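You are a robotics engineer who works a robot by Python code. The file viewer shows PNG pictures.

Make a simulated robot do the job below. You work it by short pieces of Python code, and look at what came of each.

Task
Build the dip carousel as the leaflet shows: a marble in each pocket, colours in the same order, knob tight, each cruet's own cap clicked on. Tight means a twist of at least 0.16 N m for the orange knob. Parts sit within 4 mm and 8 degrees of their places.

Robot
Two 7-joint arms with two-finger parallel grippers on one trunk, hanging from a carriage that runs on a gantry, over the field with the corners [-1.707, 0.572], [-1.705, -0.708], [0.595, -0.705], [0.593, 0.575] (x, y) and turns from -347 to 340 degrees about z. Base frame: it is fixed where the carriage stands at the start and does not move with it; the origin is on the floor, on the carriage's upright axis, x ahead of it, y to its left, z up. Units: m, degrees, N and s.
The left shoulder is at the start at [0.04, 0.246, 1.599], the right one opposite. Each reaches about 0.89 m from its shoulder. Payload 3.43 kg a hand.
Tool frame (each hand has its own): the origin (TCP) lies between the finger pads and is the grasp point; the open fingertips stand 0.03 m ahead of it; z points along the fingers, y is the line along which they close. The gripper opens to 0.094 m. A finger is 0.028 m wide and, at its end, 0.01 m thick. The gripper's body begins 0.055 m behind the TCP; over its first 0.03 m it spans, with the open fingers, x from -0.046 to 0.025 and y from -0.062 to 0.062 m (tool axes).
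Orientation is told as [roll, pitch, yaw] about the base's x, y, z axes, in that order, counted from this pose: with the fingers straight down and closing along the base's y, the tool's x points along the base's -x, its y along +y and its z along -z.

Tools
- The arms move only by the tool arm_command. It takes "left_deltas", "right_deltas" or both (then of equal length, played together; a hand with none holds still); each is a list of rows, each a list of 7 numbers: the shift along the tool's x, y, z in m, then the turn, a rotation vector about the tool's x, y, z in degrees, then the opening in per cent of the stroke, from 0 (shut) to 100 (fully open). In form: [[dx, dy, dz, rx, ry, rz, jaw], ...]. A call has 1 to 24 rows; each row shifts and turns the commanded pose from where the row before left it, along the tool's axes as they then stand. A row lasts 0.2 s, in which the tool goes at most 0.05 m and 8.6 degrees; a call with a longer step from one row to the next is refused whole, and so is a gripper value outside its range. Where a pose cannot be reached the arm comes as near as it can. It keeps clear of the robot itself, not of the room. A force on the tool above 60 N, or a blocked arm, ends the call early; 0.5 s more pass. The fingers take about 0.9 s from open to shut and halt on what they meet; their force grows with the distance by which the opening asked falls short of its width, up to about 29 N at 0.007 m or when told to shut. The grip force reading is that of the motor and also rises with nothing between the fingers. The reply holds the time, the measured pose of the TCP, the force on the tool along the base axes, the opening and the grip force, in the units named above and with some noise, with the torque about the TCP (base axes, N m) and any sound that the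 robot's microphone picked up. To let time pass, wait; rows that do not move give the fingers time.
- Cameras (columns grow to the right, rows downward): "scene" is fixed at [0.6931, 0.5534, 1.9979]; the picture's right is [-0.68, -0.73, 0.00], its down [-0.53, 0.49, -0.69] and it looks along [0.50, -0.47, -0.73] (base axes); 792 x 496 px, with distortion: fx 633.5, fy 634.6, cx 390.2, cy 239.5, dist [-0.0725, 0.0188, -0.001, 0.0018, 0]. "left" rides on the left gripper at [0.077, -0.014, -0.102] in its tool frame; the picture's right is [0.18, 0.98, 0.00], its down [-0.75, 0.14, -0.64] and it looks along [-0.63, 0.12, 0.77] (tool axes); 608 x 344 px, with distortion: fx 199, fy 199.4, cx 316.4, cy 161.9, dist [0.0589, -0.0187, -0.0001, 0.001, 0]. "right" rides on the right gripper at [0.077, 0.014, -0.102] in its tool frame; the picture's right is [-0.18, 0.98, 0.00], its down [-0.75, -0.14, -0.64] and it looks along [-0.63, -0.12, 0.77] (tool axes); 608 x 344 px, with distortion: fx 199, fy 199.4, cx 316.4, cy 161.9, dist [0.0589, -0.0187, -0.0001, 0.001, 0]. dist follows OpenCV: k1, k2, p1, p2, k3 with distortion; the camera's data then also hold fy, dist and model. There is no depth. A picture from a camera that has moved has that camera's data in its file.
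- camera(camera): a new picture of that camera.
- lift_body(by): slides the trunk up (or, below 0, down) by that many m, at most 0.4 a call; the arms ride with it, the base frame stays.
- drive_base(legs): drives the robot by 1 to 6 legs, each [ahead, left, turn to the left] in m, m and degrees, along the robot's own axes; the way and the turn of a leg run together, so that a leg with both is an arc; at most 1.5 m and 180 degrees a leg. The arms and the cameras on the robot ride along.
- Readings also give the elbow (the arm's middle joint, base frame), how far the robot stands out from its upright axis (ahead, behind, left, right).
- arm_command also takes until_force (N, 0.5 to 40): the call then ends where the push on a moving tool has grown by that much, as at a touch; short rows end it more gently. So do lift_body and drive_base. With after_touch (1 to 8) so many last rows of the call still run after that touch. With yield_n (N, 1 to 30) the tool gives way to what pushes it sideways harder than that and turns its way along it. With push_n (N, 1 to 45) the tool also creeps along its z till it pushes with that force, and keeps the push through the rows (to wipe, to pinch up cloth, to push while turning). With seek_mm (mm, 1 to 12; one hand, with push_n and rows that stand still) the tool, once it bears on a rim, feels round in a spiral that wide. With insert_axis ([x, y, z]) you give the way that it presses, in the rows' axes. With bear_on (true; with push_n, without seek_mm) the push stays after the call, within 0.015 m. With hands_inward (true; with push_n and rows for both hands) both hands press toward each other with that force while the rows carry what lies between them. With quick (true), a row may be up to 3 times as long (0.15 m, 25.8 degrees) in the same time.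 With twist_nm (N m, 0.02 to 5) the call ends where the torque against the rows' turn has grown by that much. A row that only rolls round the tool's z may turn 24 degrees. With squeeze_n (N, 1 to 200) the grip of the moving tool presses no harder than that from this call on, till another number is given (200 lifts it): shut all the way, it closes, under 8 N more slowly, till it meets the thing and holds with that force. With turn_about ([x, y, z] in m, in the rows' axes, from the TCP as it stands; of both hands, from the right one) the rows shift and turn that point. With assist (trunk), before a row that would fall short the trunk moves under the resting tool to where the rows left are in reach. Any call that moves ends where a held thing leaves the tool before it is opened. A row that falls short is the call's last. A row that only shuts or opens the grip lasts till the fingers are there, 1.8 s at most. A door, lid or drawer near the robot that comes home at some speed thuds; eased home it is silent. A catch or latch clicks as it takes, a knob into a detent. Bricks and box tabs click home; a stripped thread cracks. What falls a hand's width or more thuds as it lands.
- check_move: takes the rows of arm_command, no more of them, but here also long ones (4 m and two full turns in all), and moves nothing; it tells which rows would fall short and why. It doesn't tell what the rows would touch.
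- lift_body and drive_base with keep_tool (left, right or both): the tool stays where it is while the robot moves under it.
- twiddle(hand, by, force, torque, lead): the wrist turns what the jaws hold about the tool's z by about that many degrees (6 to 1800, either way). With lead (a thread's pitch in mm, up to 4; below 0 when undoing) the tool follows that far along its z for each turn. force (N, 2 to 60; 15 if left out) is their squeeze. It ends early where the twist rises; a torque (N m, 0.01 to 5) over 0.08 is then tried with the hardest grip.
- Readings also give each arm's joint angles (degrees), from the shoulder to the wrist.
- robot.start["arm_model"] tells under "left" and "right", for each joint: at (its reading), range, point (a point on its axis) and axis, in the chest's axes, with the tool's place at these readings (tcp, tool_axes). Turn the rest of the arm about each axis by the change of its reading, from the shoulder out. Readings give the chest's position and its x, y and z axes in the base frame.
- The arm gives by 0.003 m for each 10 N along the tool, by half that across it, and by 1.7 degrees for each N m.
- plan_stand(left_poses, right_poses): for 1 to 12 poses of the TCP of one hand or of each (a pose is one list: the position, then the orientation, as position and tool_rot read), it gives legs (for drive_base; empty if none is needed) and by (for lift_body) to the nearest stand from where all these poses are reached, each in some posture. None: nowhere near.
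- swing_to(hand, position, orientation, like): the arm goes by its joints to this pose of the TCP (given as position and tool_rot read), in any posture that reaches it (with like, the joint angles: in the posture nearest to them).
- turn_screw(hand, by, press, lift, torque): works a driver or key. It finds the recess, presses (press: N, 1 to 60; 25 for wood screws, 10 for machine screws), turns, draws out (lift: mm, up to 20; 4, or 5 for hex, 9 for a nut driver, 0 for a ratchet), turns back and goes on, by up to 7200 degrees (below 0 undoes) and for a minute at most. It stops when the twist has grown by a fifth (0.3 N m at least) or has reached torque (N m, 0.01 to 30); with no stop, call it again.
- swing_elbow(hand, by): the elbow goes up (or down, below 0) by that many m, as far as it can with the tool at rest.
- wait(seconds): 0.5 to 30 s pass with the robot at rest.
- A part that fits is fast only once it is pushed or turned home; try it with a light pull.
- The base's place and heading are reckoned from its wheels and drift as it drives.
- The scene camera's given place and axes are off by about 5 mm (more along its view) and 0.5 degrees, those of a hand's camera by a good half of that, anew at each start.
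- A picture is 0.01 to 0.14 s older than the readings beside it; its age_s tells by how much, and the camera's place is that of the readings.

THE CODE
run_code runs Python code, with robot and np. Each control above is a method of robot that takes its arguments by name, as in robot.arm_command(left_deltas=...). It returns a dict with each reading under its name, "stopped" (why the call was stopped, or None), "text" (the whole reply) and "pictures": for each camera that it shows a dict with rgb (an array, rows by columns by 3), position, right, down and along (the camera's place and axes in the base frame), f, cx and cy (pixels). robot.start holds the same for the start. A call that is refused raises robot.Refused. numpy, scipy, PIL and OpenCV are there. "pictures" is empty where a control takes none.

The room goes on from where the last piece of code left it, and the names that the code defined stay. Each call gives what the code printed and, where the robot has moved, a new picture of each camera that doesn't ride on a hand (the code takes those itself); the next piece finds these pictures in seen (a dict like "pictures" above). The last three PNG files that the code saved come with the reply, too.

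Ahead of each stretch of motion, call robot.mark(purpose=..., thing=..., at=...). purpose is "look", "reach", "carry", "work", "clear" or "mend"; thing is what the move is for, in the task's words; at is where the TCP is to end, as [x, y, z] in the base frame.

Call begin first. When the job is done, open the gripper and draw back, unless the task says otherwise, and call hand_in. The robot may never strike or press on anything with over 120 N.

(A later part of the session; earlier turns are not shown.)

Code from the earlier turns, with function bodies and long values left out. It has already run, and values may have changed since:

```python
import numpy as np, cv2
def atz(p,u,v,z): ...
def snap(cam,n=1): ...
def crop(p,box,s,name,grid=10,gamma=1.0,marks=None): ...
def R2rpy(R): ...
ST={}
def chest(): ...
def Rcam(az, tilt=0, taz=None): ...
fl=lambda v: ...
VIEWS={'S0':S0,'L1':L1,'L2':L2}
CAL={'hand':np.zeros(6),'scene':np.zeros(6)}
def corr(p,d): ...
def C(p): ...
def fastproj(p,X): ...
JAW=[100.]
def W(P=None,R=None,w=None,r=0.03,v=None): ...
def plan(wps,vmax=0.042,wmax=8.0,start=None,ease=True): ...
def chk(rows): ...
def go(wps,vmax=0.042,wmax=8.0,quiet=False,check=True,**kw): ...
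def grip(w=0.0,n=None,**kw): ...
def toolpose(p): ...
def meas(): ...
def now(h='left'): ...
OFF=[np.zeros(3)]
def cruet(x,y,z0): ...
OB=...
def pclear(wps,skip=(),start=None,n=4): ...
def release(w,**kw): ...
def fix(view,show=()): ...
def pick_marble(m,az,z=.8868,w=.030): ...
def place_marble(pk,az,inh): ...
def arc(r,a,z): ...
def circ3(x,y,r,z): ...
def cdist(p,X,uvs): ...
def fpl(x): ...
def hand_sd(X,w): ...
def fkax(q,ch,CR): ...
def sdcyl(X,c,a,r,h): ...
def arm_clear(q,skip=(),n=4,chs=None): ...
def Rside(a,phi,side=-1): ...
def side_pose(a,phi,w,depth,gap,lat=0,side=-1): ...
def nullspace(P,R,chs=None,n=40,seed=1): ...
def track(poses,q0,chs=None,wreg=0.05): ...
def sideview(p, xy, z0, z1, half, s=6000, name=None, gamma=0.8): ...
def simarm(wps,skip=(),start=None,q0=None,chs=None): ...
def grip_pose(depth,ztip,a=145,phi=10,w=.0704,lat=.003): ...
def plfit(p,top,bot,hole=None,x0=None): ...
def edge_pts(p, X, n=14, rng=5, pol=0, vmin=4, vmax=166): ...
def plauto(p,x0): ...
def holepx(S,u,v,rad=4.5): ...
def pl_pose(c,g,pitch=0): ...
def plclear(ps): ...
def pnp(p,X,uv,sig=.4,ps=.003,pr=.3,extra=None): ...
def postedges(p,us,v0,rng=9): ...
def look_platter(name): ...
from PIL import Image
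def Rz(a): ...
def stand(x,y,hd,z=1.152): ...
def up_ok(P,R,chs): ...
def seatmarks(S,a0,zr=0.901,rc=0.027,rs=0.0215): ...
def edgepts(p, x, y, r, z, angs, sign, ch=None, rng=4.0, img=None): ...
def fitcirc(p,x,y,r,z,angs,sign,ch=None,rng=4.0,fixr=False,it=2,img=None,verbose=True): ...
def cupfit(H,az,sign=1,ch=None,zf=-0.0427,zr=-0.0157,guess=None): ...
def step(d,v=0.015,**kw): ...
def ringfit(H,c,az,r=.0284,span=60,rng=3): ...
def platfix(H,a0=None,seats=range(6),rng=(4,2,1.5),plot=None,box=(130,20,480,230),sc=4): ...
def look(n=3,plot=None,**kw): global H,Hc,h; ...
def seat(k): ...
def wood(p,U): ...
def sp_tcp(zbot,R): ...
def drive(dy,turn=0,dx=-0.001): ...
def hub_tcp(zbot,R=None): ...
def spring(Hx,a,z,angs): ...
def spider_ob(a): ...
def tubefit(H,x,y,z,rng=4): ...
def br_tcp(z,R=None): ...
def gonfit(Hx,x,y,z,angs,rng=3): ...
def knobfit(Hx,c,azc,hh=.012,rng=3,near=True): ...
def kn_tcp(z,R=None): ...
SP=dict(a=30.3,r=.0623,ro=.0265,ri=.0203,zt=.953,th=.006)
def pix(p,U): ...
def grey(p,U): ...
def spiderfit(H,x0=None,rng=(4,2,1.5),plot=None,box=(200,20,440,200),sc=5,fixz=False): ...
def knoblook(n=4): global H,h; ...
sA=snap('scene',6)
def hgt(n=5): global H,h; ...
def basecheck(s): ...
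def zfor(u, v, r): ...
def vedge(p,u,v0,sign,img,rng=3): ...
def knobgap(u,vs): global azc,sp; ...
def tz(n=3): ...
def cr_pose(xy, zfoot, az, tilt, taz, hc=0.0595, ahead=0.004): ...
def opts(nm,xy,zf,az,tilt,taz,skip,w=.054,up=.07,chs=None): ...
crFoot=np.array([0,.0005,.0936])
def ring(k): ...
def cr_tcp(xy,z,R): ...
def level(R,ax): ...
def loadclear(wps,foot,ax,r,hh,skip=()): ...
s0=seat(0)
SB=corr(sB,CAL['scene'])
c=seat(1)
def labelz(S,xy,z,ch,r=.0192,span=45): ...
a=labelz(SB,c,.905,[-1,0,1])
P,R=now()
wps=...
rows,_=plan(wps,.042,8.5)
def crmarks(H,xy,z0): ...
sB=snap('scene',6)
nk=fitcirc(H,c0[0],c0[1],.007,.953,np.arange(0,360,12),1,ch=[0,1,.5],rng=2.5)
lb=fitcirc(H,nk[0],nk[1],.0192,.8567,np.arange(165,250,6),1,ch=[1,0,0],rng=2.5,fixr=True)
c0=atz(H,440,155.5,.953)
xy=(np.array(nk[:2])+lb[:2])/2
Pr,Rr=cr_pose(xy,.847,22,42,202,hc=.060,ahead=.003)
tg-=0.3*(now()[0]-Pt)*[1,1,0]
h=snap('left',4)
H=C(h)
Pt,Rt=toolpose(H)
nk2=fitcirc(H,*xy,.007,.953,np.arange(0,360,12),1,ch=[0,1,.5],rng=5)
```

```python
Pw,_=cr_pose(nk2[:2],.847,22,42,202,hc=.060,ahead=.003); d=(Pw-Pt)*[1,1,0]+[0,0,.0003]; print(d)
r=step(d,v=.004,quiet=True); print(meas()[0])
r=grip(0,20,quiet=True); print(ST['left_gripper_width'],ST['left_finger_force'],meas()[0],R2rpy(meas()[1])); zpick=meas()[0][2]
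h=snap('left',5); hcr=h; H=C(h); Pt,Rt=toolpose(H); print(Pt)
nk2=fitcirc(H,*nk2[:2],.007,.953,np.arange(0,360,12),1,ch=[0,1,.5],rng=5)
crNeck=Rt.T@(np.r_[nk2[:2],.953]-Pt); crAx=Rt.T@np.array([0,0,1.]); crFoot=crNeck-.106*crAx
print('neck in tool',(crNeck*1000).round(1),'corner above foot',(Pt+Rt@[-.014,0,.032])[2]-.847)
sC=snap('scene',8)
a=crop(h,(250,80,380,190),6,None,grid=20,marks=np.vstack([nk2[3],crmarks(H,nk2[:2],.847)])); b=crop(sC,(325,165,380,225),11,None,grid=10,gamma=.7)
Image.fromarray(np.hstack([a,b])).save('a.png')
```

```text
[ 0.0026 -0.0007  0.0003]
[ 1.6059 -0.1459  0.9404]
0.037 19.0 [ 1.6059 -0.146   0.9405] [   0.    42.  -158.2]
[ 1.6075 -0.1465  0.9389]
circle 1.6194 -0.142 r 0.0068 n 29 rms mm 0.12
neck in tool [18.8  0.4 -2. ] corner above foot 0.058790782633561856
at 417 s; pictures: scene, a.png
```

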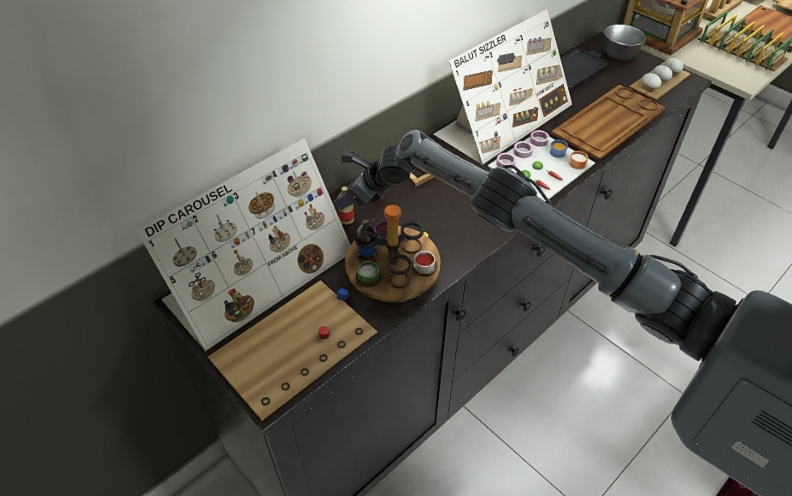

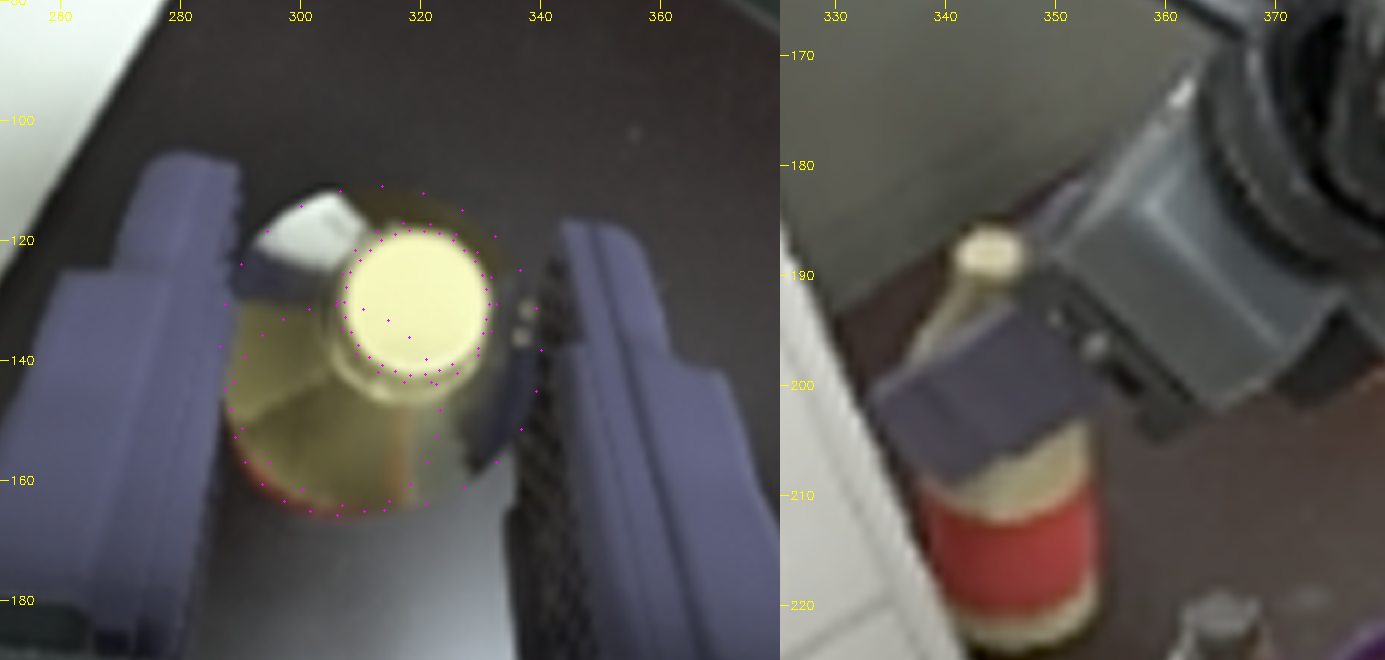

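```python
OB['cr_yel']=cruet(1.6317,-.256,.847)
P,R=now(); f0=P+R@crFoot
Rp=level(Rz(42)@R,crAx); Rm=level(Rz(20)@R,crAx); tg=(ring(2)[:2]+seat(5)[:2])/2; print(ring(2),seat(5),f0)
wps=[W(cr_tcp(f0[:2]+[-.003,-.005],.89,R),r=.03),W(cr_tcp((1.55,-.195),.98,Rz(8)@R),Rz(8)@R,r=.05),W(cr_tcp((1.435,-.205),.985,Rp),Rp,r=.03),W(cr_tcp(tg,.982,Rp),r=.012),W(cr_tcp(tg,.9595,Rp),v=.013)]
pc=pclear(wps,skip=('cr_red',)); print(pc); tr=simarm(wps+[W(cr_tcp(tg,.897,Rp))],skip=('cr_red',)); print([t[0].round(0).astype(int).tolist() for t in tr[::4]])
print(loadclear(wps,crFoot,crAx,.019,.106,skip=('cr_red',)))
rows,ps=plan(wps+[W(cr_tcp(tg,.897,Rp))],vmax=.034); t=chk(rows); print(len(rows),t)
```

```text
[ 1.4054 -0.1666  0.953 ] [ 1.4046 -0.1663  0.897 ] [ 1.6184 -0.1417  0.8488]
[(0.0221, 'knob', 'tip', 27), (0.031, 'brass', 'tip', 28), (0.0344, 'post', 'tip', 28), (0.0443, 'leaf', 'finger', 2)]
arm (0.0698, 'knob', 'j6', 0) max err 0.0 end q [ 12. 125. -59.  89. -77.   4.  38.]
[[30, 108, -79, 48, -42, 5, -23], [25, 118, -64, 60, -56, 0, -18], [19, 122, -51, 68, -75, -4, -1], [1, 128, -47, 74, -83, 12, 26], [12, 130, -56, 88, -80, 7, 34]]
([(0.0055, 'spider', 41), (0.0251, 'knob', 40), (0.0314, 'brass', 41), (0.0338, 'brown', 41)], 42)
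15 every row is in reach
at 417 s; pictures: scene
```

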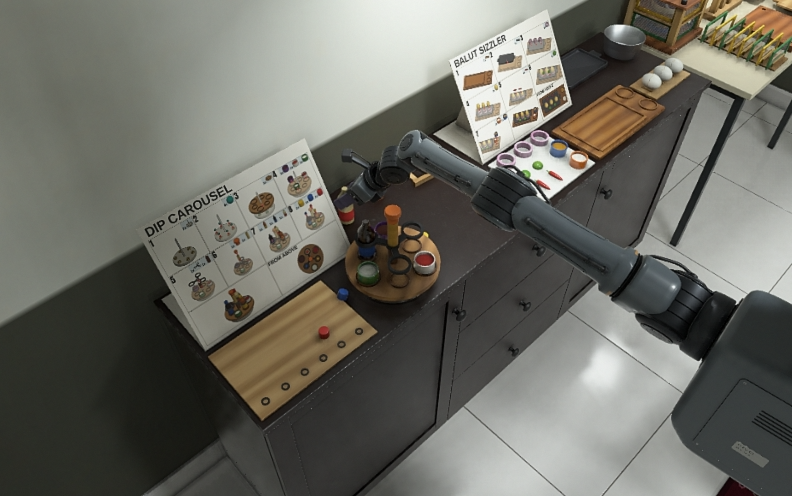

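```python
wps[-1]=W(cr_tcp(tg,.961,Rp),v=.013)
robot.mark(purpose='carry',thing='cream cruet with the red label',at=fl(cr_tcp(tg,.897,Rp)))
r=go(wps,vmax=.034)
h=snap('left',6); H=C(h); Pt,Rt=toolpose(H); ft=Pt+Rt@crFoot; nc=Pt+Rt@crNeck; print('foot',ft,'axis',Rt@crAx)
nk3=fitcirc(H,*nc[:2],.007,nc[2],np.arange(0,360,12),1,ch=[0,1,.5],rng=3); print('neck moved mm',(np.array(nk3[:2])-nc[:2])*1000)
sp=spiderfit(H,plot='a.png',box=(200,20,440,200))
t_=np.radians(sp[3]+240); rc=sp[:2]+SP['r']*np.array([np.cos(t_),np.sin(t_)]); print('ring',rc,'ring-foot mm',(rc-ft[:2])*1000,'foot above ring',ft[2]-sp[2])
sC=snap('scene',8); SC=corr(sC,CAL['scene'])
a=crop(h,(270,100,360,180),9,None,grid=10,gamma=.8,marks=np.vstack([fastproj(H,circ3(*rc,.0203,sp[2])[::20]),fastproj(H,circ3(*rc,.0265,sp[2])[::20])]))
b=crop(sC,(385,180,440,260),9,None,grid=10,gamma=.7,marks=fastproj(SC,np.vstack([circ3(*ring(2)[:2],.019,.953+ft[2]-sp[2])[::30],circ3(*ring(2)[:2],.0192,.953+ft[2]-sp[2]+.0097)[::30]])))
Image.fromarray(np.hstack([a,b])).save('b.png')
```

```text
t 420.1 stop None P [1.3978, -0.1791, 1.0539] rot [0.1, 41.7, -116.1] F [-0.4, -0.2, -2.9] T [-0.04, 0.03, 0.01] w 0.037 ff 18.7 q [4.4, 135.4, -57.5, 90.0, -72.5, 14.5, 36.0] chest [0.5925, -0.21, 1.1528]
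  >> ["left joints allow a turn about the tool's z of: [220.0, -140.0]"]
   est [ 1.3988 -0.1781  1.0531] reading-expected mm [-1.  -1.4  0.6]
foot [ 1.4031 -0.1676  0.9619] axis [0.003  0.0061 1.    ]
circle 1.4033 -0.1671 r 0.0067 n 29 rms mm 0.24
neck moved mm [-0.139  -0.0974]
spider [ 1.4041 -0.103   0.9519 31.0146] n 97 med mm 0.11
ring [ 1.4052 -0.1653] ring-foot mm [2.1701 2.2897] foot above ring 0.01005057908403939
at 420 s; pictures: scene, a.png, b.png
```

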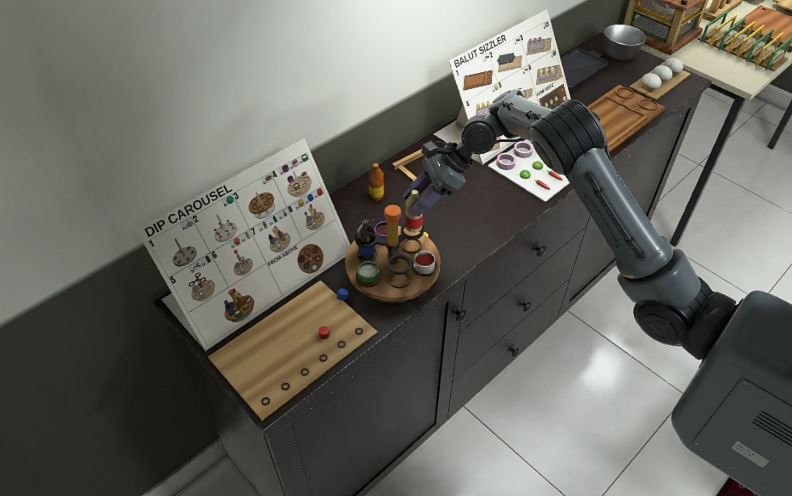

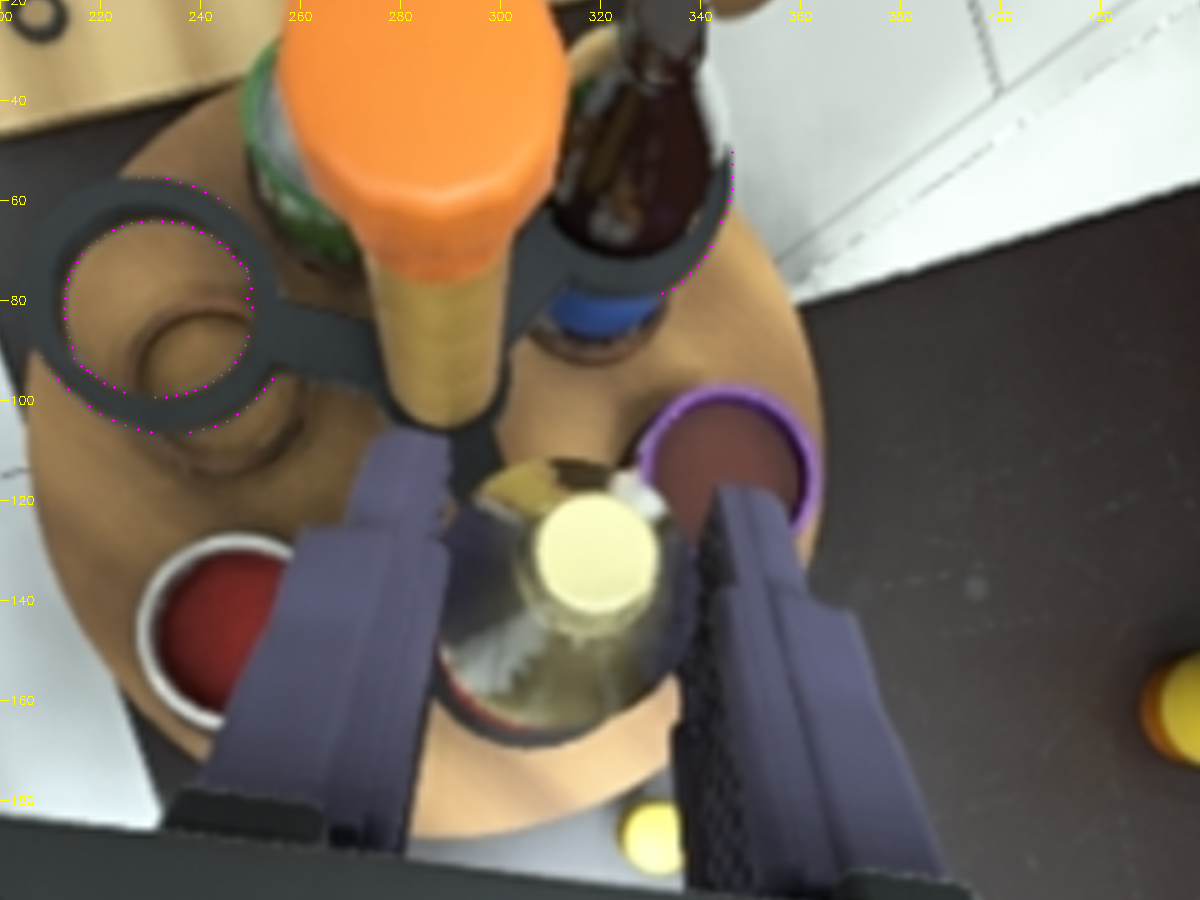

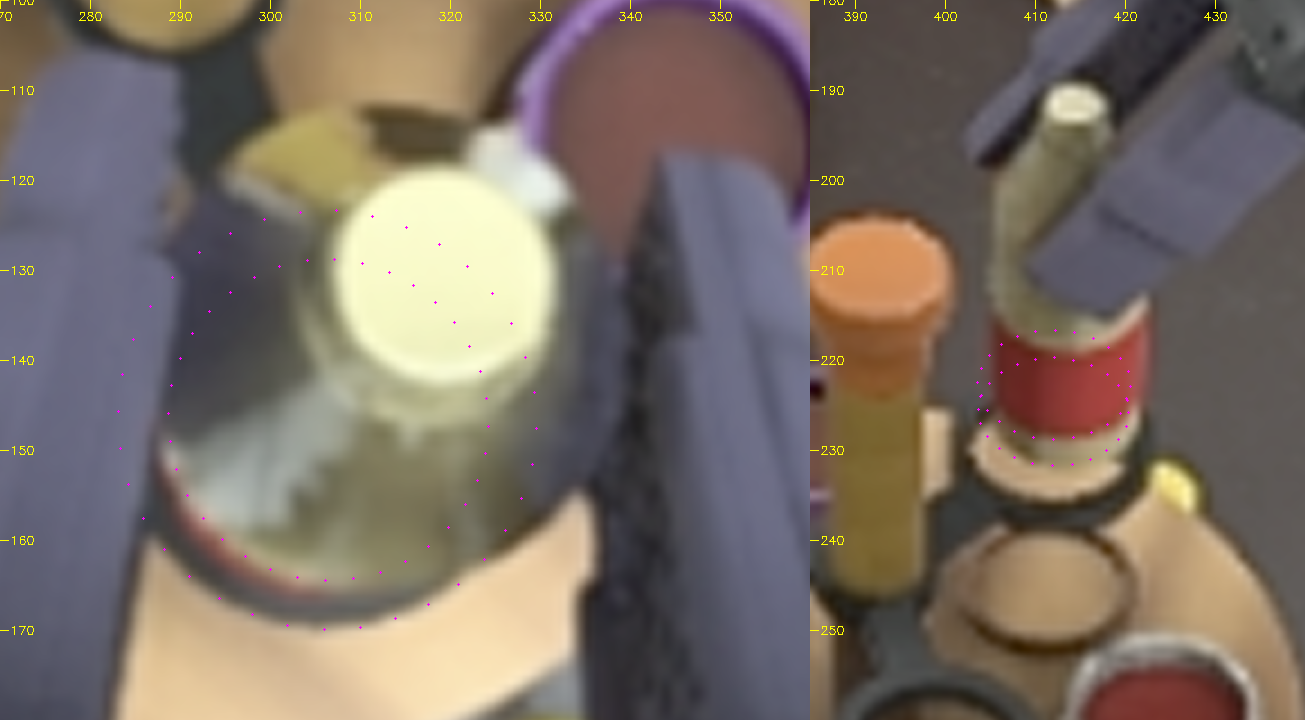

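```python
def crlook(k,ch,n=6,box=(270,100,360,180),sbox=(385,180,440,260)):
    global h,H
    h=snap('left',n); H=C(h); Pt,Rt=toolpose(H); ft=Pt+Rt@crFoot; nc=Pt+Rt@crNeck; azc=R2rpy(Rt)[2]+180
    nk3=fitcirc(H,*nc[:2],.007,nc[2],np.arange(0,360,12),1,ch=ch,rng=3,verbose=False); print('foot',ft,'axis',(Rt@crAx).round(4),'neck moved mm',((np.array(nk3[:2])-nc[:2])*1000).round(1))
    sp=spiderfit(H); t_=np.radians(sp[3]+120*k); rc=sp[:2]+SP['r']*np.array([np.cos(t_),np.sin(t_)])
    g=fitcirc(H,*rc,.0265,sp[2]-.002,np.arange(azc+135,azc+215,6),-1,ch=[1,0,0],rng=3,fixr=True,verbose=False)
    print('ring-foot mm',((rc-ft[:2])*1000).round(1),'by near edge',((np.array(g[:2])-ft[:2])*1000).round(1),'foot above ring',round(ft[2]-sp[2],4))
    sC=snap('scene',8); SC=corr(sC,CAL['scene']); zf=.953+ft[2]-sp[2]
    a=crop(h,box,9,None,grid=10,gamma=.8,marks=np.vstack([g[3],fastproj(H,circ3(*rc,.0265,sp[2])[::20])]))
    b=crop(sC,sbox,9,None,grid=10,gamma=.7,marks=fastproj(SC,np.vstack([circ3(*ring(k)[:2],.019,zf)[::30],circ3(*ring(k)[:2],.0192,zf+.077)[::30]])))
    Image.fromarray(np.hstack([a,b])).save('b.png'); return rc-ft[:2],ft[2]-sp[2]
r=step([.0022,.0024,-.0055],v=.003)
d,zz=crlook(2,[0,1,.5])
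```

```text
t 421.2 stop None P [1.4004, -0.1755, 1.0485] rot [0.0, 41.7, -116.1] F [0.3, -0.5, -0.5] T [-0.03, 0.02, 0.01] w 0.037 ff 18.3 q [4.6, 134.5, -58.3, 89.6, -71.9, 13.9, 36.0] chest [0.5925, -0.2101, 1.1528]
  >> ["left joints allow a turn about the tool's z of: [220.0, -140.0]"]
   est [ 1.4009 -0.1756  1.0477] reading-expected mm [-0.3  0.2  0.5]
foot [ 1.4069 -0.1625  0.9553] axis [0.0024 0.0045 1.    ] neck moved mm [-0.1 -0.1]
spider [ 1.4051 -0.1016  0.9517 30.8242] n 128 med mm 0.21
ring-foot mm [-0.9 -1.4] by near edge [-0.6 -1.3] foot above ring 0.0036
at 421 s; pictures: scene, b.png
```

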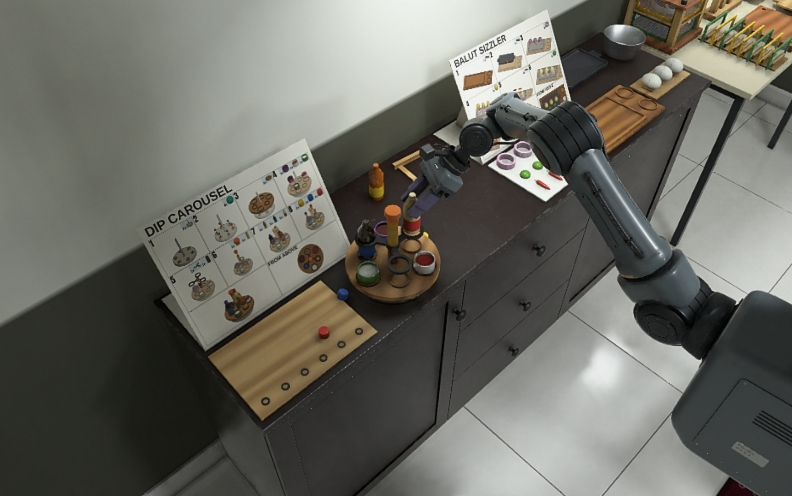

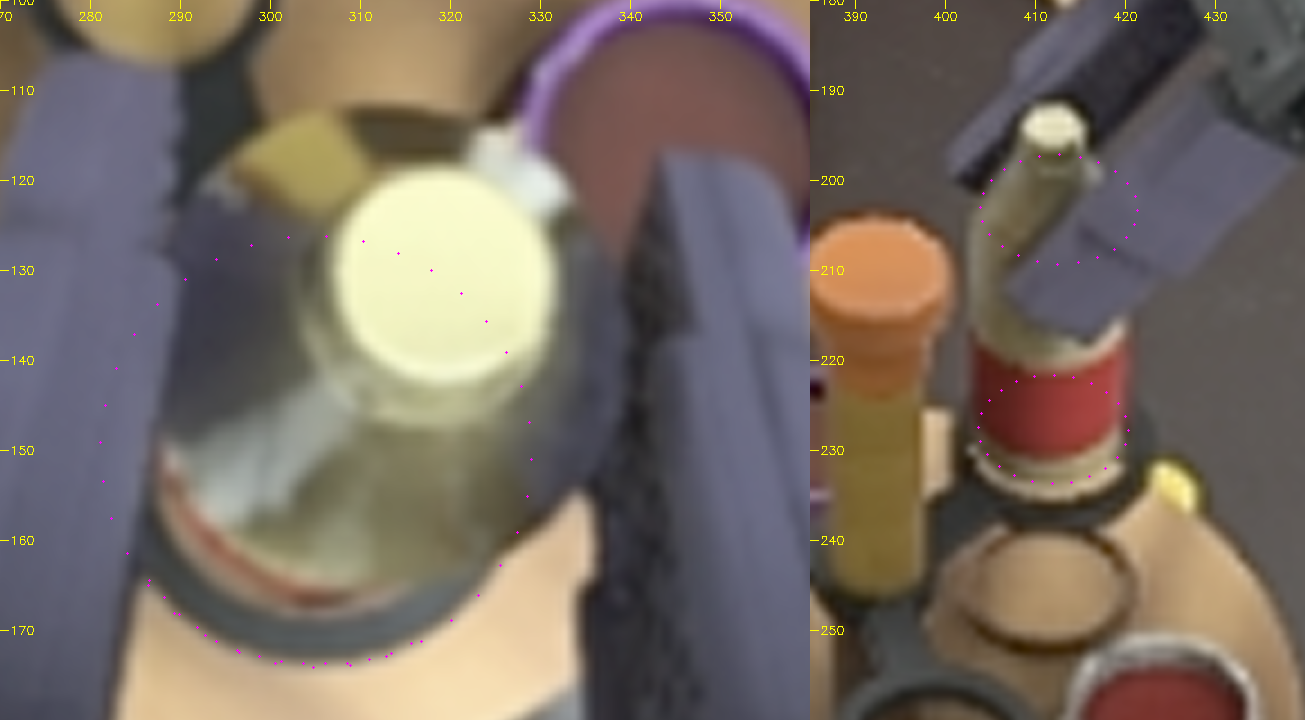

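```python
P,R=now(); dz=meas()[0][2]-(zpick+.05); print('to go',dz); e=np.array([-.0007,-.0012,0])
r=go([W(P+e+[0,0,-.001],v=.0015,r=.0005),W(P+e+[0,0,-.010],v=.003,r=0),W(P+e+[0,0,-dz+.007],v=.005,r=0),W(P+e+[0,0,-dz-.002],v=.003)],check=False,until_force=4.5)
print('foot z',.847+meas()[0][2]-zpick)
d,zz=crlook(2,[0,1,.5])
```

```text
to go 0.05799999999999994
t 424.9 stop None P [1.4005, -0.1787, 0.9904] rot [-0.2, 41.9, -116.2] F [-1.0, -0.3, 0.2] T [0.04, 0.09, 0.02] w 0.037 ff 19.4 q [2.9, 129.0, -59.0, 90.5, -68.9, 10.0, 41.3] chest [0.5925, -0.2099, 1.1524]
  >> ["left joints allow a turn about the tool's z of: [240.0, -130.0]"]
   est [ 1.4004 -0.1774  0.9884] reading-expected mm [ 0.6 -1.9  2.3]
foot z 0.8968999999999999
foot [ 1.4054 -0.1663  0.897 ] axis [0.0021 0.0026 1.    ] neck moved mm [-0.1 -0.1]
spider [ 1.4044 -0.103   0.9523 31.1981] n 137 med mm 0.24
ring-foot mm [0.4 1. ] by near edge [0.3 1.2] foot above ring -0.0553
at 425 s; pictures: scene, b.png
```

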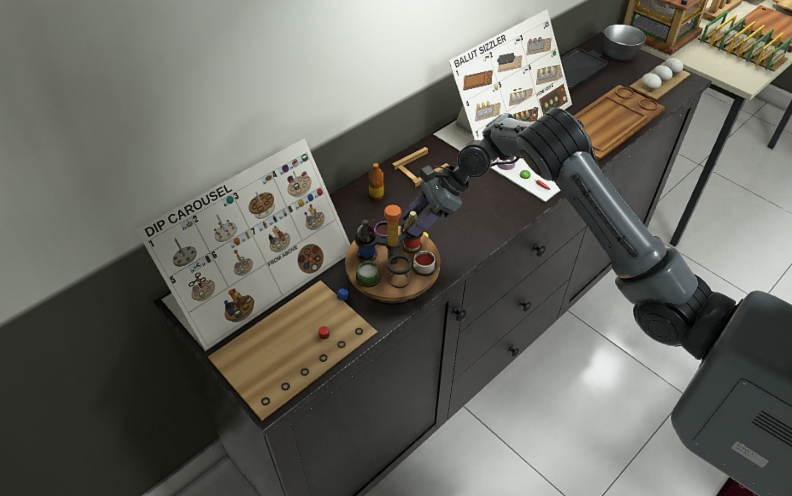

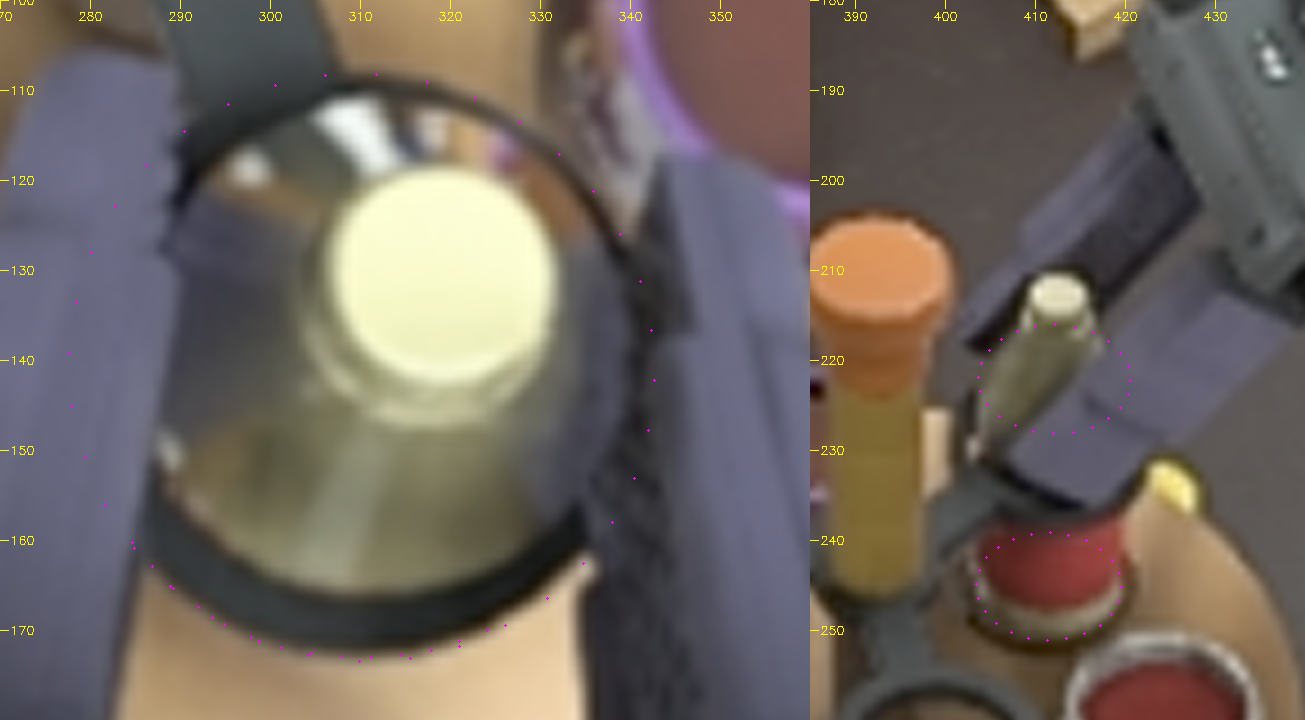

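```python
OB['cr_red']=cruet(*seat(5)[:2],.897)
ch,CR=chest()
for dz in(0,.06,.10):
    cs=(ch+[0,0,dz],CR); print('--- lift',dz)
    for tilt in(36,42):
        for taz in(165,180): opts('yel seat',seat(3)[:2],.897,taz-180,tilt,taz,('spider',),chs=cs,up=.085)
    for nm,P_,az in(('yelcap',(1.434,-.234,.881),-90),('bluecap',(1.43,.025,.885),90),('redcap',(1.376,.126,.887),90),('redcap',(1.376,.126,.887),0),('on blue',(1.458,-.073,1.04),30),('on yel',(1.351,-.073,1.06),150),('on yel',(1.351,-.073,1.06),-30),('on red',(1.405,-.166,1.06),-90)):
        q=up_ok(P_,Rcam(az),cs); print('   ',nm,az,None if q is None else q.round(0))
```

```text
--- lift 0
yel seat -15 36 [[1, 144, -121, 113, 40, 2, -29], [-17, 144, -129, 109, 62, 6, -16]] [(0.0241, 'knob', 'tip', 6), (0.0301, 'brass', 'tip', 4), (0.0329, 'white', 'tip', 0)]
yel seat 0 36 [None, [-31, 144, -125, 113, 60, 0, 1]] [(0.0164, 'knob', 'tip', 6), (0.0224, 'brass', 'tip', 0), (0.0289, 'post', 'tip', 5)]
yel seat -15 42 [None, None] [(0.0256, 'knob', 'tip', 6), (0.0315, 'brass', 'tip', 1), (0.0328, 'white', 'tip', 0)]
yel seat 0 42 [None, None] [(0.018, 'knob', 'tip', 6), (0.0239, 'brass', 'tip', 3), (0.0305, 'post', 'tip', 0)]
    yelcap -90 [ -9. 121. -77.  74.  -4.  47. -92.]
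    bluecap 90 [  67.  116. -116.   35.  -68.   44.   10.]
    redcap 90 [  47.  125. -144.   57.    1.   56.   58.]
    redcap 0 [  47.  125. -144.   57.    1.   56.  -32.]
    on blue 30 [ 15. 112. -86.  26. -78.  71. -52.]
    on yel 150 [ 39. 144. -81.  80. -71.  43.  92.]
    on yel -30 [ 37. 144. -81.  81. -69.  44. -87.]
    on red -90 [   7.  141.  -84.   79.  -22.   60. -111.]
--- lift 0.06
yel seat -15 36 [None, [-6, 144, -123, 112, 48, 4, -25]] [(0.0241, 'knob', 'tip', 6), (0.0301, 'brass', 'tip', 4), (0.0329, 'white', 'tip', 0)]
yel seat 0 36 [None, None] [(0.0164, 'knob', 'tip', 6), (0.0224, 'brass', 'tip', 0), (0.0289, 'post', 'tip', 5)]
yel seat -15 42 [None, None] [(0.0256, 'knob', 'tip', 6), (0.0315, 'brass', 'tip', 1), (0.0328, 'white', 'tip', 0)]
yel seat 0 42 [None, None] [(0.018, 'knob', 'tip', 6), (0.0239, 'brass', 'tip', 3), (0.0305, 'post', 'tip', 0)]
    yelcap -90 [-15. 114. -74.  70.  -1.  43. -90.]
    bluecap 90 [-63.  75.   6.   5. -70.  56.   0.]
    redcap 90 [  65.  124. -143.   51.  -24.   51.   37.]
    redcap 0 [  68.  125. -141.   49.  -32.   50.  -60.]
    on blue 30 [ 34. 113. -87.  35. -75.  52. -46.]
    on yel 150 [ 48. 141. -84.  83. -70.  34.  94.]
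    on yel -30 [ 35. 143. -90.  87. -50.  43. -75.]
    on red -90 [  21.  133.  -79.   78.  -47.   48. -126.]
--- lift 0.1
yel seat -15 36 [None, [6, 144, -121, 113, 36, 2, -31]] [(0.0241, 'knob', 'tip', 6), (0.0301, 'brass', 'tip', 4), (0.0329, 'white', 'tip', 0)]
yel seat 0 36 [None, None] [(0.0164, 'knob', 'tip', 6), (0.0224, 'brass', 'tip', 0), (0.0289, 'post', 'tip', 5)]
yel seat -15 42 [None, None] [(0.0256, 'knob', 'tip', 6), (0.0315, 'brass', 'tip', 1), (0.0328, 'white', 'tip', 0)]
yel seat 0 42 [None, None] [(0.018, 'knob', 'tip', 6), (0.0239, 'brass', 'tip', 3), (0.0305, 'post', 'tip', 0)]
    yelcap -90 [-25. 109. -68.  66.   6.  41. -85.]
    bluecap 90 [-56.  73.  -1.   7. -63.  54.   7.]
    redcap 90 [  89.  122. -144.   31.  -54.   44.    9.]
    redcap 0 [  89.  122. -144.   31.  -54.   44.  -81.]
    on blue 30 [ 46. 110. -91.  34. -76.  44. -46.]
    on yel 150 [ 50. 139. -89.  85. -64.  32.  97.]
    on yel -30 [ 31. 140. -96.  90. -37.  42. -68.]
    on red -90 [  17.  131.  -84.   81.  -33.   47. -117.]
at 425 s; pictures: none, as the robot has not moved
```

```python
for tilt in(33,35,38):
    opts('yel pick',(1.6317,-.256),.847,-3,tilt,177,('cr_yel',),up=.13)
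    for taz in(125,140,155): opts('  yel seat',seat(3)[:2],.897,taz-180,tilt,taz,('spider',),up=.085)
```

```text
yel pick -3 33 [[-9, 101, -45, 31, -33, 29, -38], [-12, 112, -52, 29, -32, 44, -32]] [(0.0795, 'rails', 'tip', 0), (0.0903, 'purple', 'body', 0), (0.0941, 'platter', 'body', 0)]
  yel seat -55 33 [[22, 142, -128, 95, 45, 33, -61], [9, 142, -134, 89, 69, 33, -44]] [(0.0181, 'knob', 'tip', 6), (0.024, 'brass', 'tip', 2), (0.0302, 'post', 'tip', 0)]
  yel seat -40 33 [[15, 144, -126, 102, 43, 22, -51], [1, 144, -132, 97, 64, 24, -36]] [(0.026, 'knob', 'tip', 6), (0.0319, 'brass', 'tip', 3), (0.0332, 'green', 'tip', 0)]
  yel seat -25 33 [[6, 144, -123, 108, 41, 12, -37], [-10, 144, -130, 104, 63, 15, -24]] [(0.029, 'knob', 'tip', 6), (0.034, 'white', 'tip', 0), (0.035, 'brass', 'tip', 0)]
yel pick -3 35 [[3, 102, -55, 37, -32, 24, -37], [-5, 113, -51, 33, -37, 37, -37]] [(0.0795, 'rails', 'tip', 0), (0.0874, 'purple', 'body', 0), (0.0912, 'platter', 'body', 0)]
  yel seat -55 35 [[24, 143, -129, 95, 45, 33, -62], [10, 142, -134, 89, 69, 33, -45]] [(0.0186, 'knob', 'tip', 6), (0.0245, 'brass', 'tip', 3), (0.0307, 'post', 'tip', 0)]
  yel seat -40 35 [[16, 144, -127, 103, 44, 21, -52], [2, 144, -132, 98, 65, 23, -37]] [(0.0264, 'knob', 'tip', 6), (0.0324, 'brass', 'tip', 4), (0.0332, 'green', 'tip', 0)]
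  yel seat -25 35 [[7, 144, -124, 109, 42, 10, -39], [-9, 144, -131, 105, 63, 13, -25]] [(0.0295, 'knob', 'tip', 6), (0.034, 'white', 'tip', 0), (0.0355, 'brass', 'tip', 4)]
yel pick -3 38 [[9, 105, -64, 44, -27, 19, -32], [5, 114, -53, 39, -40, 27, -41]] [(0.0796, 'rails', 'tip', 0), (0.0829, 'purple', 'body', 0), (0.0869, 'platter', 'body', 0)]
  yel seat -55 38 [[27, 144, -130, 95, 46, 33, -64], [13, 143, -135, 90, 69, 32, -46]] [(0.0194, 'knob', 'tip', 6), (0.0253, 'brass', 'tip', 3), (0.0314, 'post', 'tip', 0)]
  yel seat -40 38 [[18, 144, -129, 103, 46, 19, -53], [3, 144, -134, 99, 66, 20, -38]] [(0.0272, 'knob', 'tip', 6), (0.0331, 'brass', 'tip', 2), (0.0332, 'green', 'tip', 0)]
  yel seat -25 38 [[9, 144, -126, 110, 44, 7, -40], [-8, 144, -132, 106, 64, 10, -27]] [(0.0302, 'knob', 'tip', 6), (0.034, 'white', 'tip', 0), (0.036, 'green', 'tip', 0)]
at 425 s; pictures: none, as the robot has not moved
```

```python
for tilt,taz in((35,145),(35,130)):
    P_,R_=cr_pose(seat(3)[:2],.897,taz-180,tilt,taz,hc=.06,ahead=.003)
    for dz in(0,.085):
        ns=[q for q in nullspace(P_+[0,0,dz],R_,n=50) if q[1]>90 and q[0]<120]; print(tilt,taz,dz,sorted([(int(q[4]),int(q[1]),int(q[0]),int(q[2])) for q in ns]))
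tilt=35
Py,Ry=cr_pose((1.6317,-.256),.847,-8,tilt,172,hc=.06,ahead=.003); qy=up_ok(Py,Ry,chest()); yF=Ry.T@(np.array([1.6317,-.256,.847])-Py); yA=Ry.T@np.array([0,0,1.])
def T(xy,z,az): R_=Rcam(az,tilt,az+180); return W(np.array([xy[0],xy[1],z])-R_@yF,R_,r=.04)
s3=seat(3)[:2]
paths={'behind':[T((1.625,-.25),.90,-8),T((1.535,-.13),1.0,-20),T((1.50,-.015),1.0,-35),T((1.39,-.005),.99,-40),T(s3,.982,-38),T(s3,.897,-38)],
 'over':[T((1.625,-.25),.90,-8),T((1.46,-.21),1.025,-35),T((1.36,-.16),1.025,-45),T((1.345,-.09),1.0,-42),T(s3,.982,-38),T(s3,.897,-38)]}
J0=JAW[0]; JAW[0]=.038/.00094
for k,w_ in paths.items():
    print(k,pclear(w_,skip=('cr_yel','spider'),start=(Py,Ry),n=3)); tr=simarm(w_,skip=('cr_yel',),start=(Py,Ry),q0=qy); print([(t[0].round(0).astype(int).tolist(),round(t[1])) for t in tr[::4]])
JAW[0]=J0
```

```text
35 145 0 [(41, 144, 14, -125), (60, 135, 0, -130), (71, 129, -8, -132), (81, 123, -19, -132)]
35 145 0.085 [(62, 144, 0, -131), (68, 141, -4, -133), (81, 133, -14, -138)]
35 130 0 [(40, 144, 23, -126), (50, 140, 18, -130), (61, 135, 11, -134), (73, 129, 3, -137), (81, 123, -4, -139)]
35 130 0.085 [(62, 144, 9, -131), (71, 140, 5, -135), (81, 134, -1, -140)]
behind [(0.0256, 'knob', 'tip', 44), (0.0303, 'brass', 'tip', 48), (0.0364, 'post', 'tip', 46)]
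arm (0.1037, 'knob', 'j6', 4) max err 0.1 end q [   8.  139. -130.  102.   54.   15.  -45.]
[([10, 104, -62, 39, -29, 26, -41], 0), ([26, 121, -77, 57, -28, 27, -43], 0), ([34, 135, -86, 68, -24, 32, -51], 0), ([43, 141, -97, 65, -16, 45, -65], 0), ([30, 146, -124, 76, 36, 44, -43], 0), ([7, 146, -131, 97, 57, 25, -39], 0), ([8, 139, -130, 102, 54, 15, -45], 0)]
over [(0.0227, 'knob', 'tip', 38), (0.0303, 'brass', 'tip', 41), (0.0361, 'post', 'tip', 40)]
arm (0.1054, 'cr_red', 'j6', 0) max err 39.4 end q [  90.  146.  -75.   81.  -83.   11. -109.]
[([10, 104, -62, 39, -29, 26, -41], 0), ([26, 124, -75, 64, -27, 25, -44], 0), ([33, 141, -79, 82, -23, 29, -52], 0), ([68, 146, -64, 91, -66, 20, -86], 0), ([78, 146, -62, 85, -83, 20, -103], 33), ([84, 146, -71, 80, -83, 15, -107], 36)]
at 425 s; pictures: none, as the robot has not moved
```

```python
P,R=now(); Py,Ry=cr_pose((1.6317,-.256),.847,-5,35,175,hc=.060,ahead=.003)
wps=[W(P-R[:,2]*.045+[0,0,.014],w=.054,r=.025),W((1.48,-.255,1.04),Rcam(25,38,205),.056,r=.06),W(Py-Ry[:,2]*.05+[0,0,.012],Ry,.058,v=.035)]
JAW0=JAW[0]; JAW[0]=.052/.00094
pc=pclear(wps+[W(Py)],n=7); print(pc); tr=simarm(wps+[W(Py)]); rows,ps=plan(wps+[W(Py)]); t=chk(rows); print(len(rows),t); JAW[0]=JAW0
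assert 'every row' in t and [p for p in pc if p[1] not in('spider',)][0][0]>.005
robot.mark(purpose='clear',thing='cream cruet with the red label',at=fl(wps[0]['P']))
r=release(.052,quiet=True)
robot.mark(purpose='reach',thing='orange cruet with the yellow label',at=fl(Py))
r=go(wps)
h=snap('left',5); VIEWS['L42']=h; H=C(h); Pt,Rt=toolpose(H); print(Pt)
nk=fitcirc(H,1.6317,-.256,.007,.953,np.arange(0,360,12),1,ch=[0,1,.5],rng=4)
sB=snap('scene',6)
a=crop(h,(220,50,400,200),5,None,grid=20,marks=np.vstack([nk[3],crmarks(H,nk[:2],.847)])); b=crop(sB,(335,195,450,302.2),7,None,gamma=.7)
Image.fromarray(np.hstack([a,b[:a.shape[0]]])).save('a.png')
```

```text
[(0.0061, 'cr_red', 'tip', 0), (0.0073, 'spider', 'tip', 0), (0.01, 'cr_yel', 'tip', 26), (0.0275, 'brass', 'tip', 0), (0.0336, 'post', 'tip', 0), (0.0375, 'white', 'tip', 0), (0.0428, 'brown', 'tip', 0)]
arm (0.0996, 'cr_red', 'j6', 16) max err 0.0 end q [ -4. 105. -62.  40. -20.  28. -26.]
13 every row is in reach
t 428.7 stop None P [1.5959, -0.2522, 0.9951] rot [-0.1, 35.3, 174.9] F [-0.5, 0.2, 0.5] T [0.01, -0.01, -0.01] w 0.0578 ff 0.1 q [7.4, 116.6, -69.5, 55.3, -22.4, 24.4, -25.7] chest [0.5925, -0.2099, 1.1524]
  >> ["left joints allow a turn about the tool's z of: [230.0, -260.0]"]
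   est [ 1.5945 -0.2525  0.9944] reading-expected mm [2.4 0.5 0.5]
[ 1.5969 -0.2515  0.9951]
circle 1.6329 -0.2568 r 0.0066 n 30 rms mm 0.26
at 429 s; pictures: scene, a.png
```

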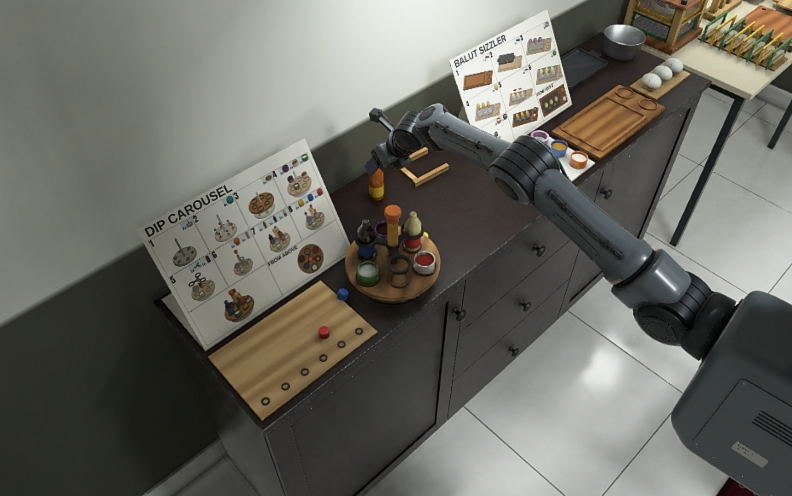

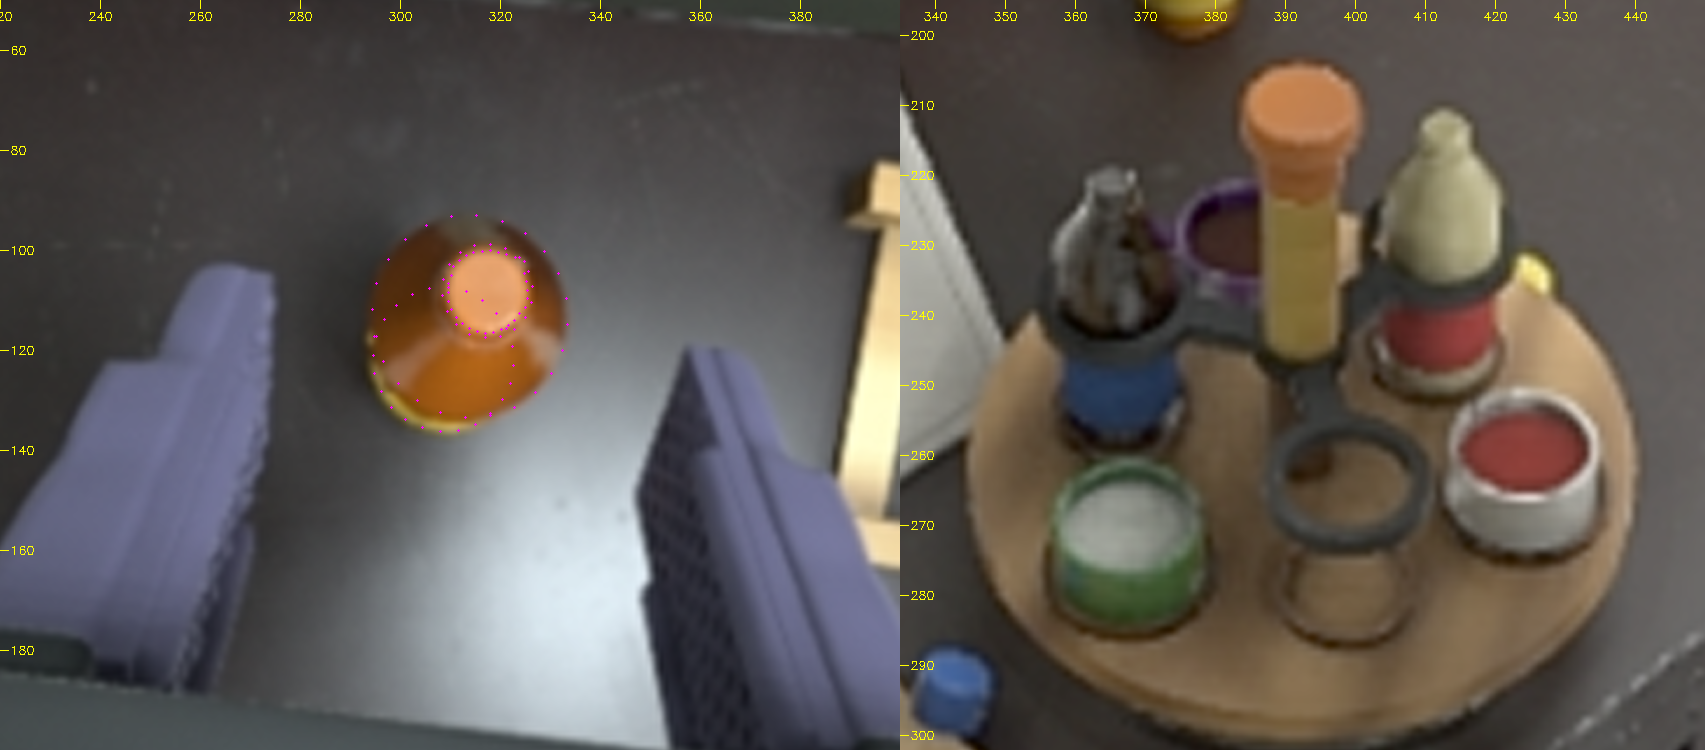

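```python
Py,Ry=cr_pose(nk[:2],.847,-5,35,175,hc=.060,ahead=.003)
tg=Py-(Pt-meas()[0])*[1,1,0]+OFF[0]+[.001,0,.001]; print(Py,tg)
r=go([W(tg+[-.004,.0004,.012],Ry,v=.026,r=.01),W(tg,v=.02)])
h=snap('left',4); H=C(h); Pt,Rt=toolpose(H); print(Pt)
nk2=fitcirc(H,*nk[:2],.007,.953,np.arange(0,360,12),1,ch=[0,1,.5],rng=5)
Pw,_=cr_pose(nk2[:2],.847,-5,35,175,hc=.060,ahead=.003); d=Pw-Pt; print('left to go mm',d*1000)
if np.abs(d[:2]).max()<.0022 and abs(d[2])<.0025:
    r=grip(0,20,quiet=True); print(ST['left_gripper_width'],ST['left_finger_force'],meas()[0],R2rpy(meas()[1])); zpick=meas()[0][2]
    h=snap('left',5); hcr=h; H=C(h); Pt,Rt=toolpose(H); print(Pt)
    nk2=fitcirc(H,*nk2[:2],.007,.953,np.arange(0,360,12),1,ch=[0,1,.5],rng=5)
    crNeck=Rt.T@(np.r_[nk2[:2],.953]-Pt); crAx=Rt.T@np.array([0,0,1.]); crFoot=crNeck-.106*crAx
    print('neck in tool',(crNeck*1000).round(1),'corner above foot',(Pt+Rt@[-.014,0,.032])[2]-.847)
crop(h,(250,80,380,190),6,'a.png',grid=20,marks=np.vstack([nk2[3],crmarks(H,nk2[:2],.847)]))
```

```text
[ 1.6236 -0.2559  0.9412] [ 1.6238 -0.2566  0.9418]
t 429.9 stop None P [1.6228, -0.2563, 0.9438] rot [0.0, 35.0, 175.0] F [0.2, 0.3, -0.6] T [-0.04, 0.03, -0.02] w 0.0578 ff 0.1 q [-3.1, 104.8, -60.5, 39.5, -21.6, 27.8, -27.7] chest [0.5925, -0.21, 1.1524]
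  >> ["left joints allow a turn about the tool's z of: [220.0, -240.0]"]
   est [ 1.6236 -0.2565  0.9423] reading-expected mm [-0.7  0.3  1.6]
[ 1.6254 -0.2565  0.9412]
circle 1.6328 -0.2576 r 0.0061 n 29 rms mm 0.1
left to go mm [-1.8608 -0.251   0.0229]
0.0372 16.9 [ 1.6228 -0.2564  0.9438] [  0.   35.1 175.1]
[ 1.6255 -0.2567  0.9412]
circle 1.6328 -0.2574 r 0.0061 n 30 rms mm 0.12
neck in tool [12.8  0.1 -5.4] corner above foot 0.05997408237471702
at 433 s; pictures: scene, a.png
```

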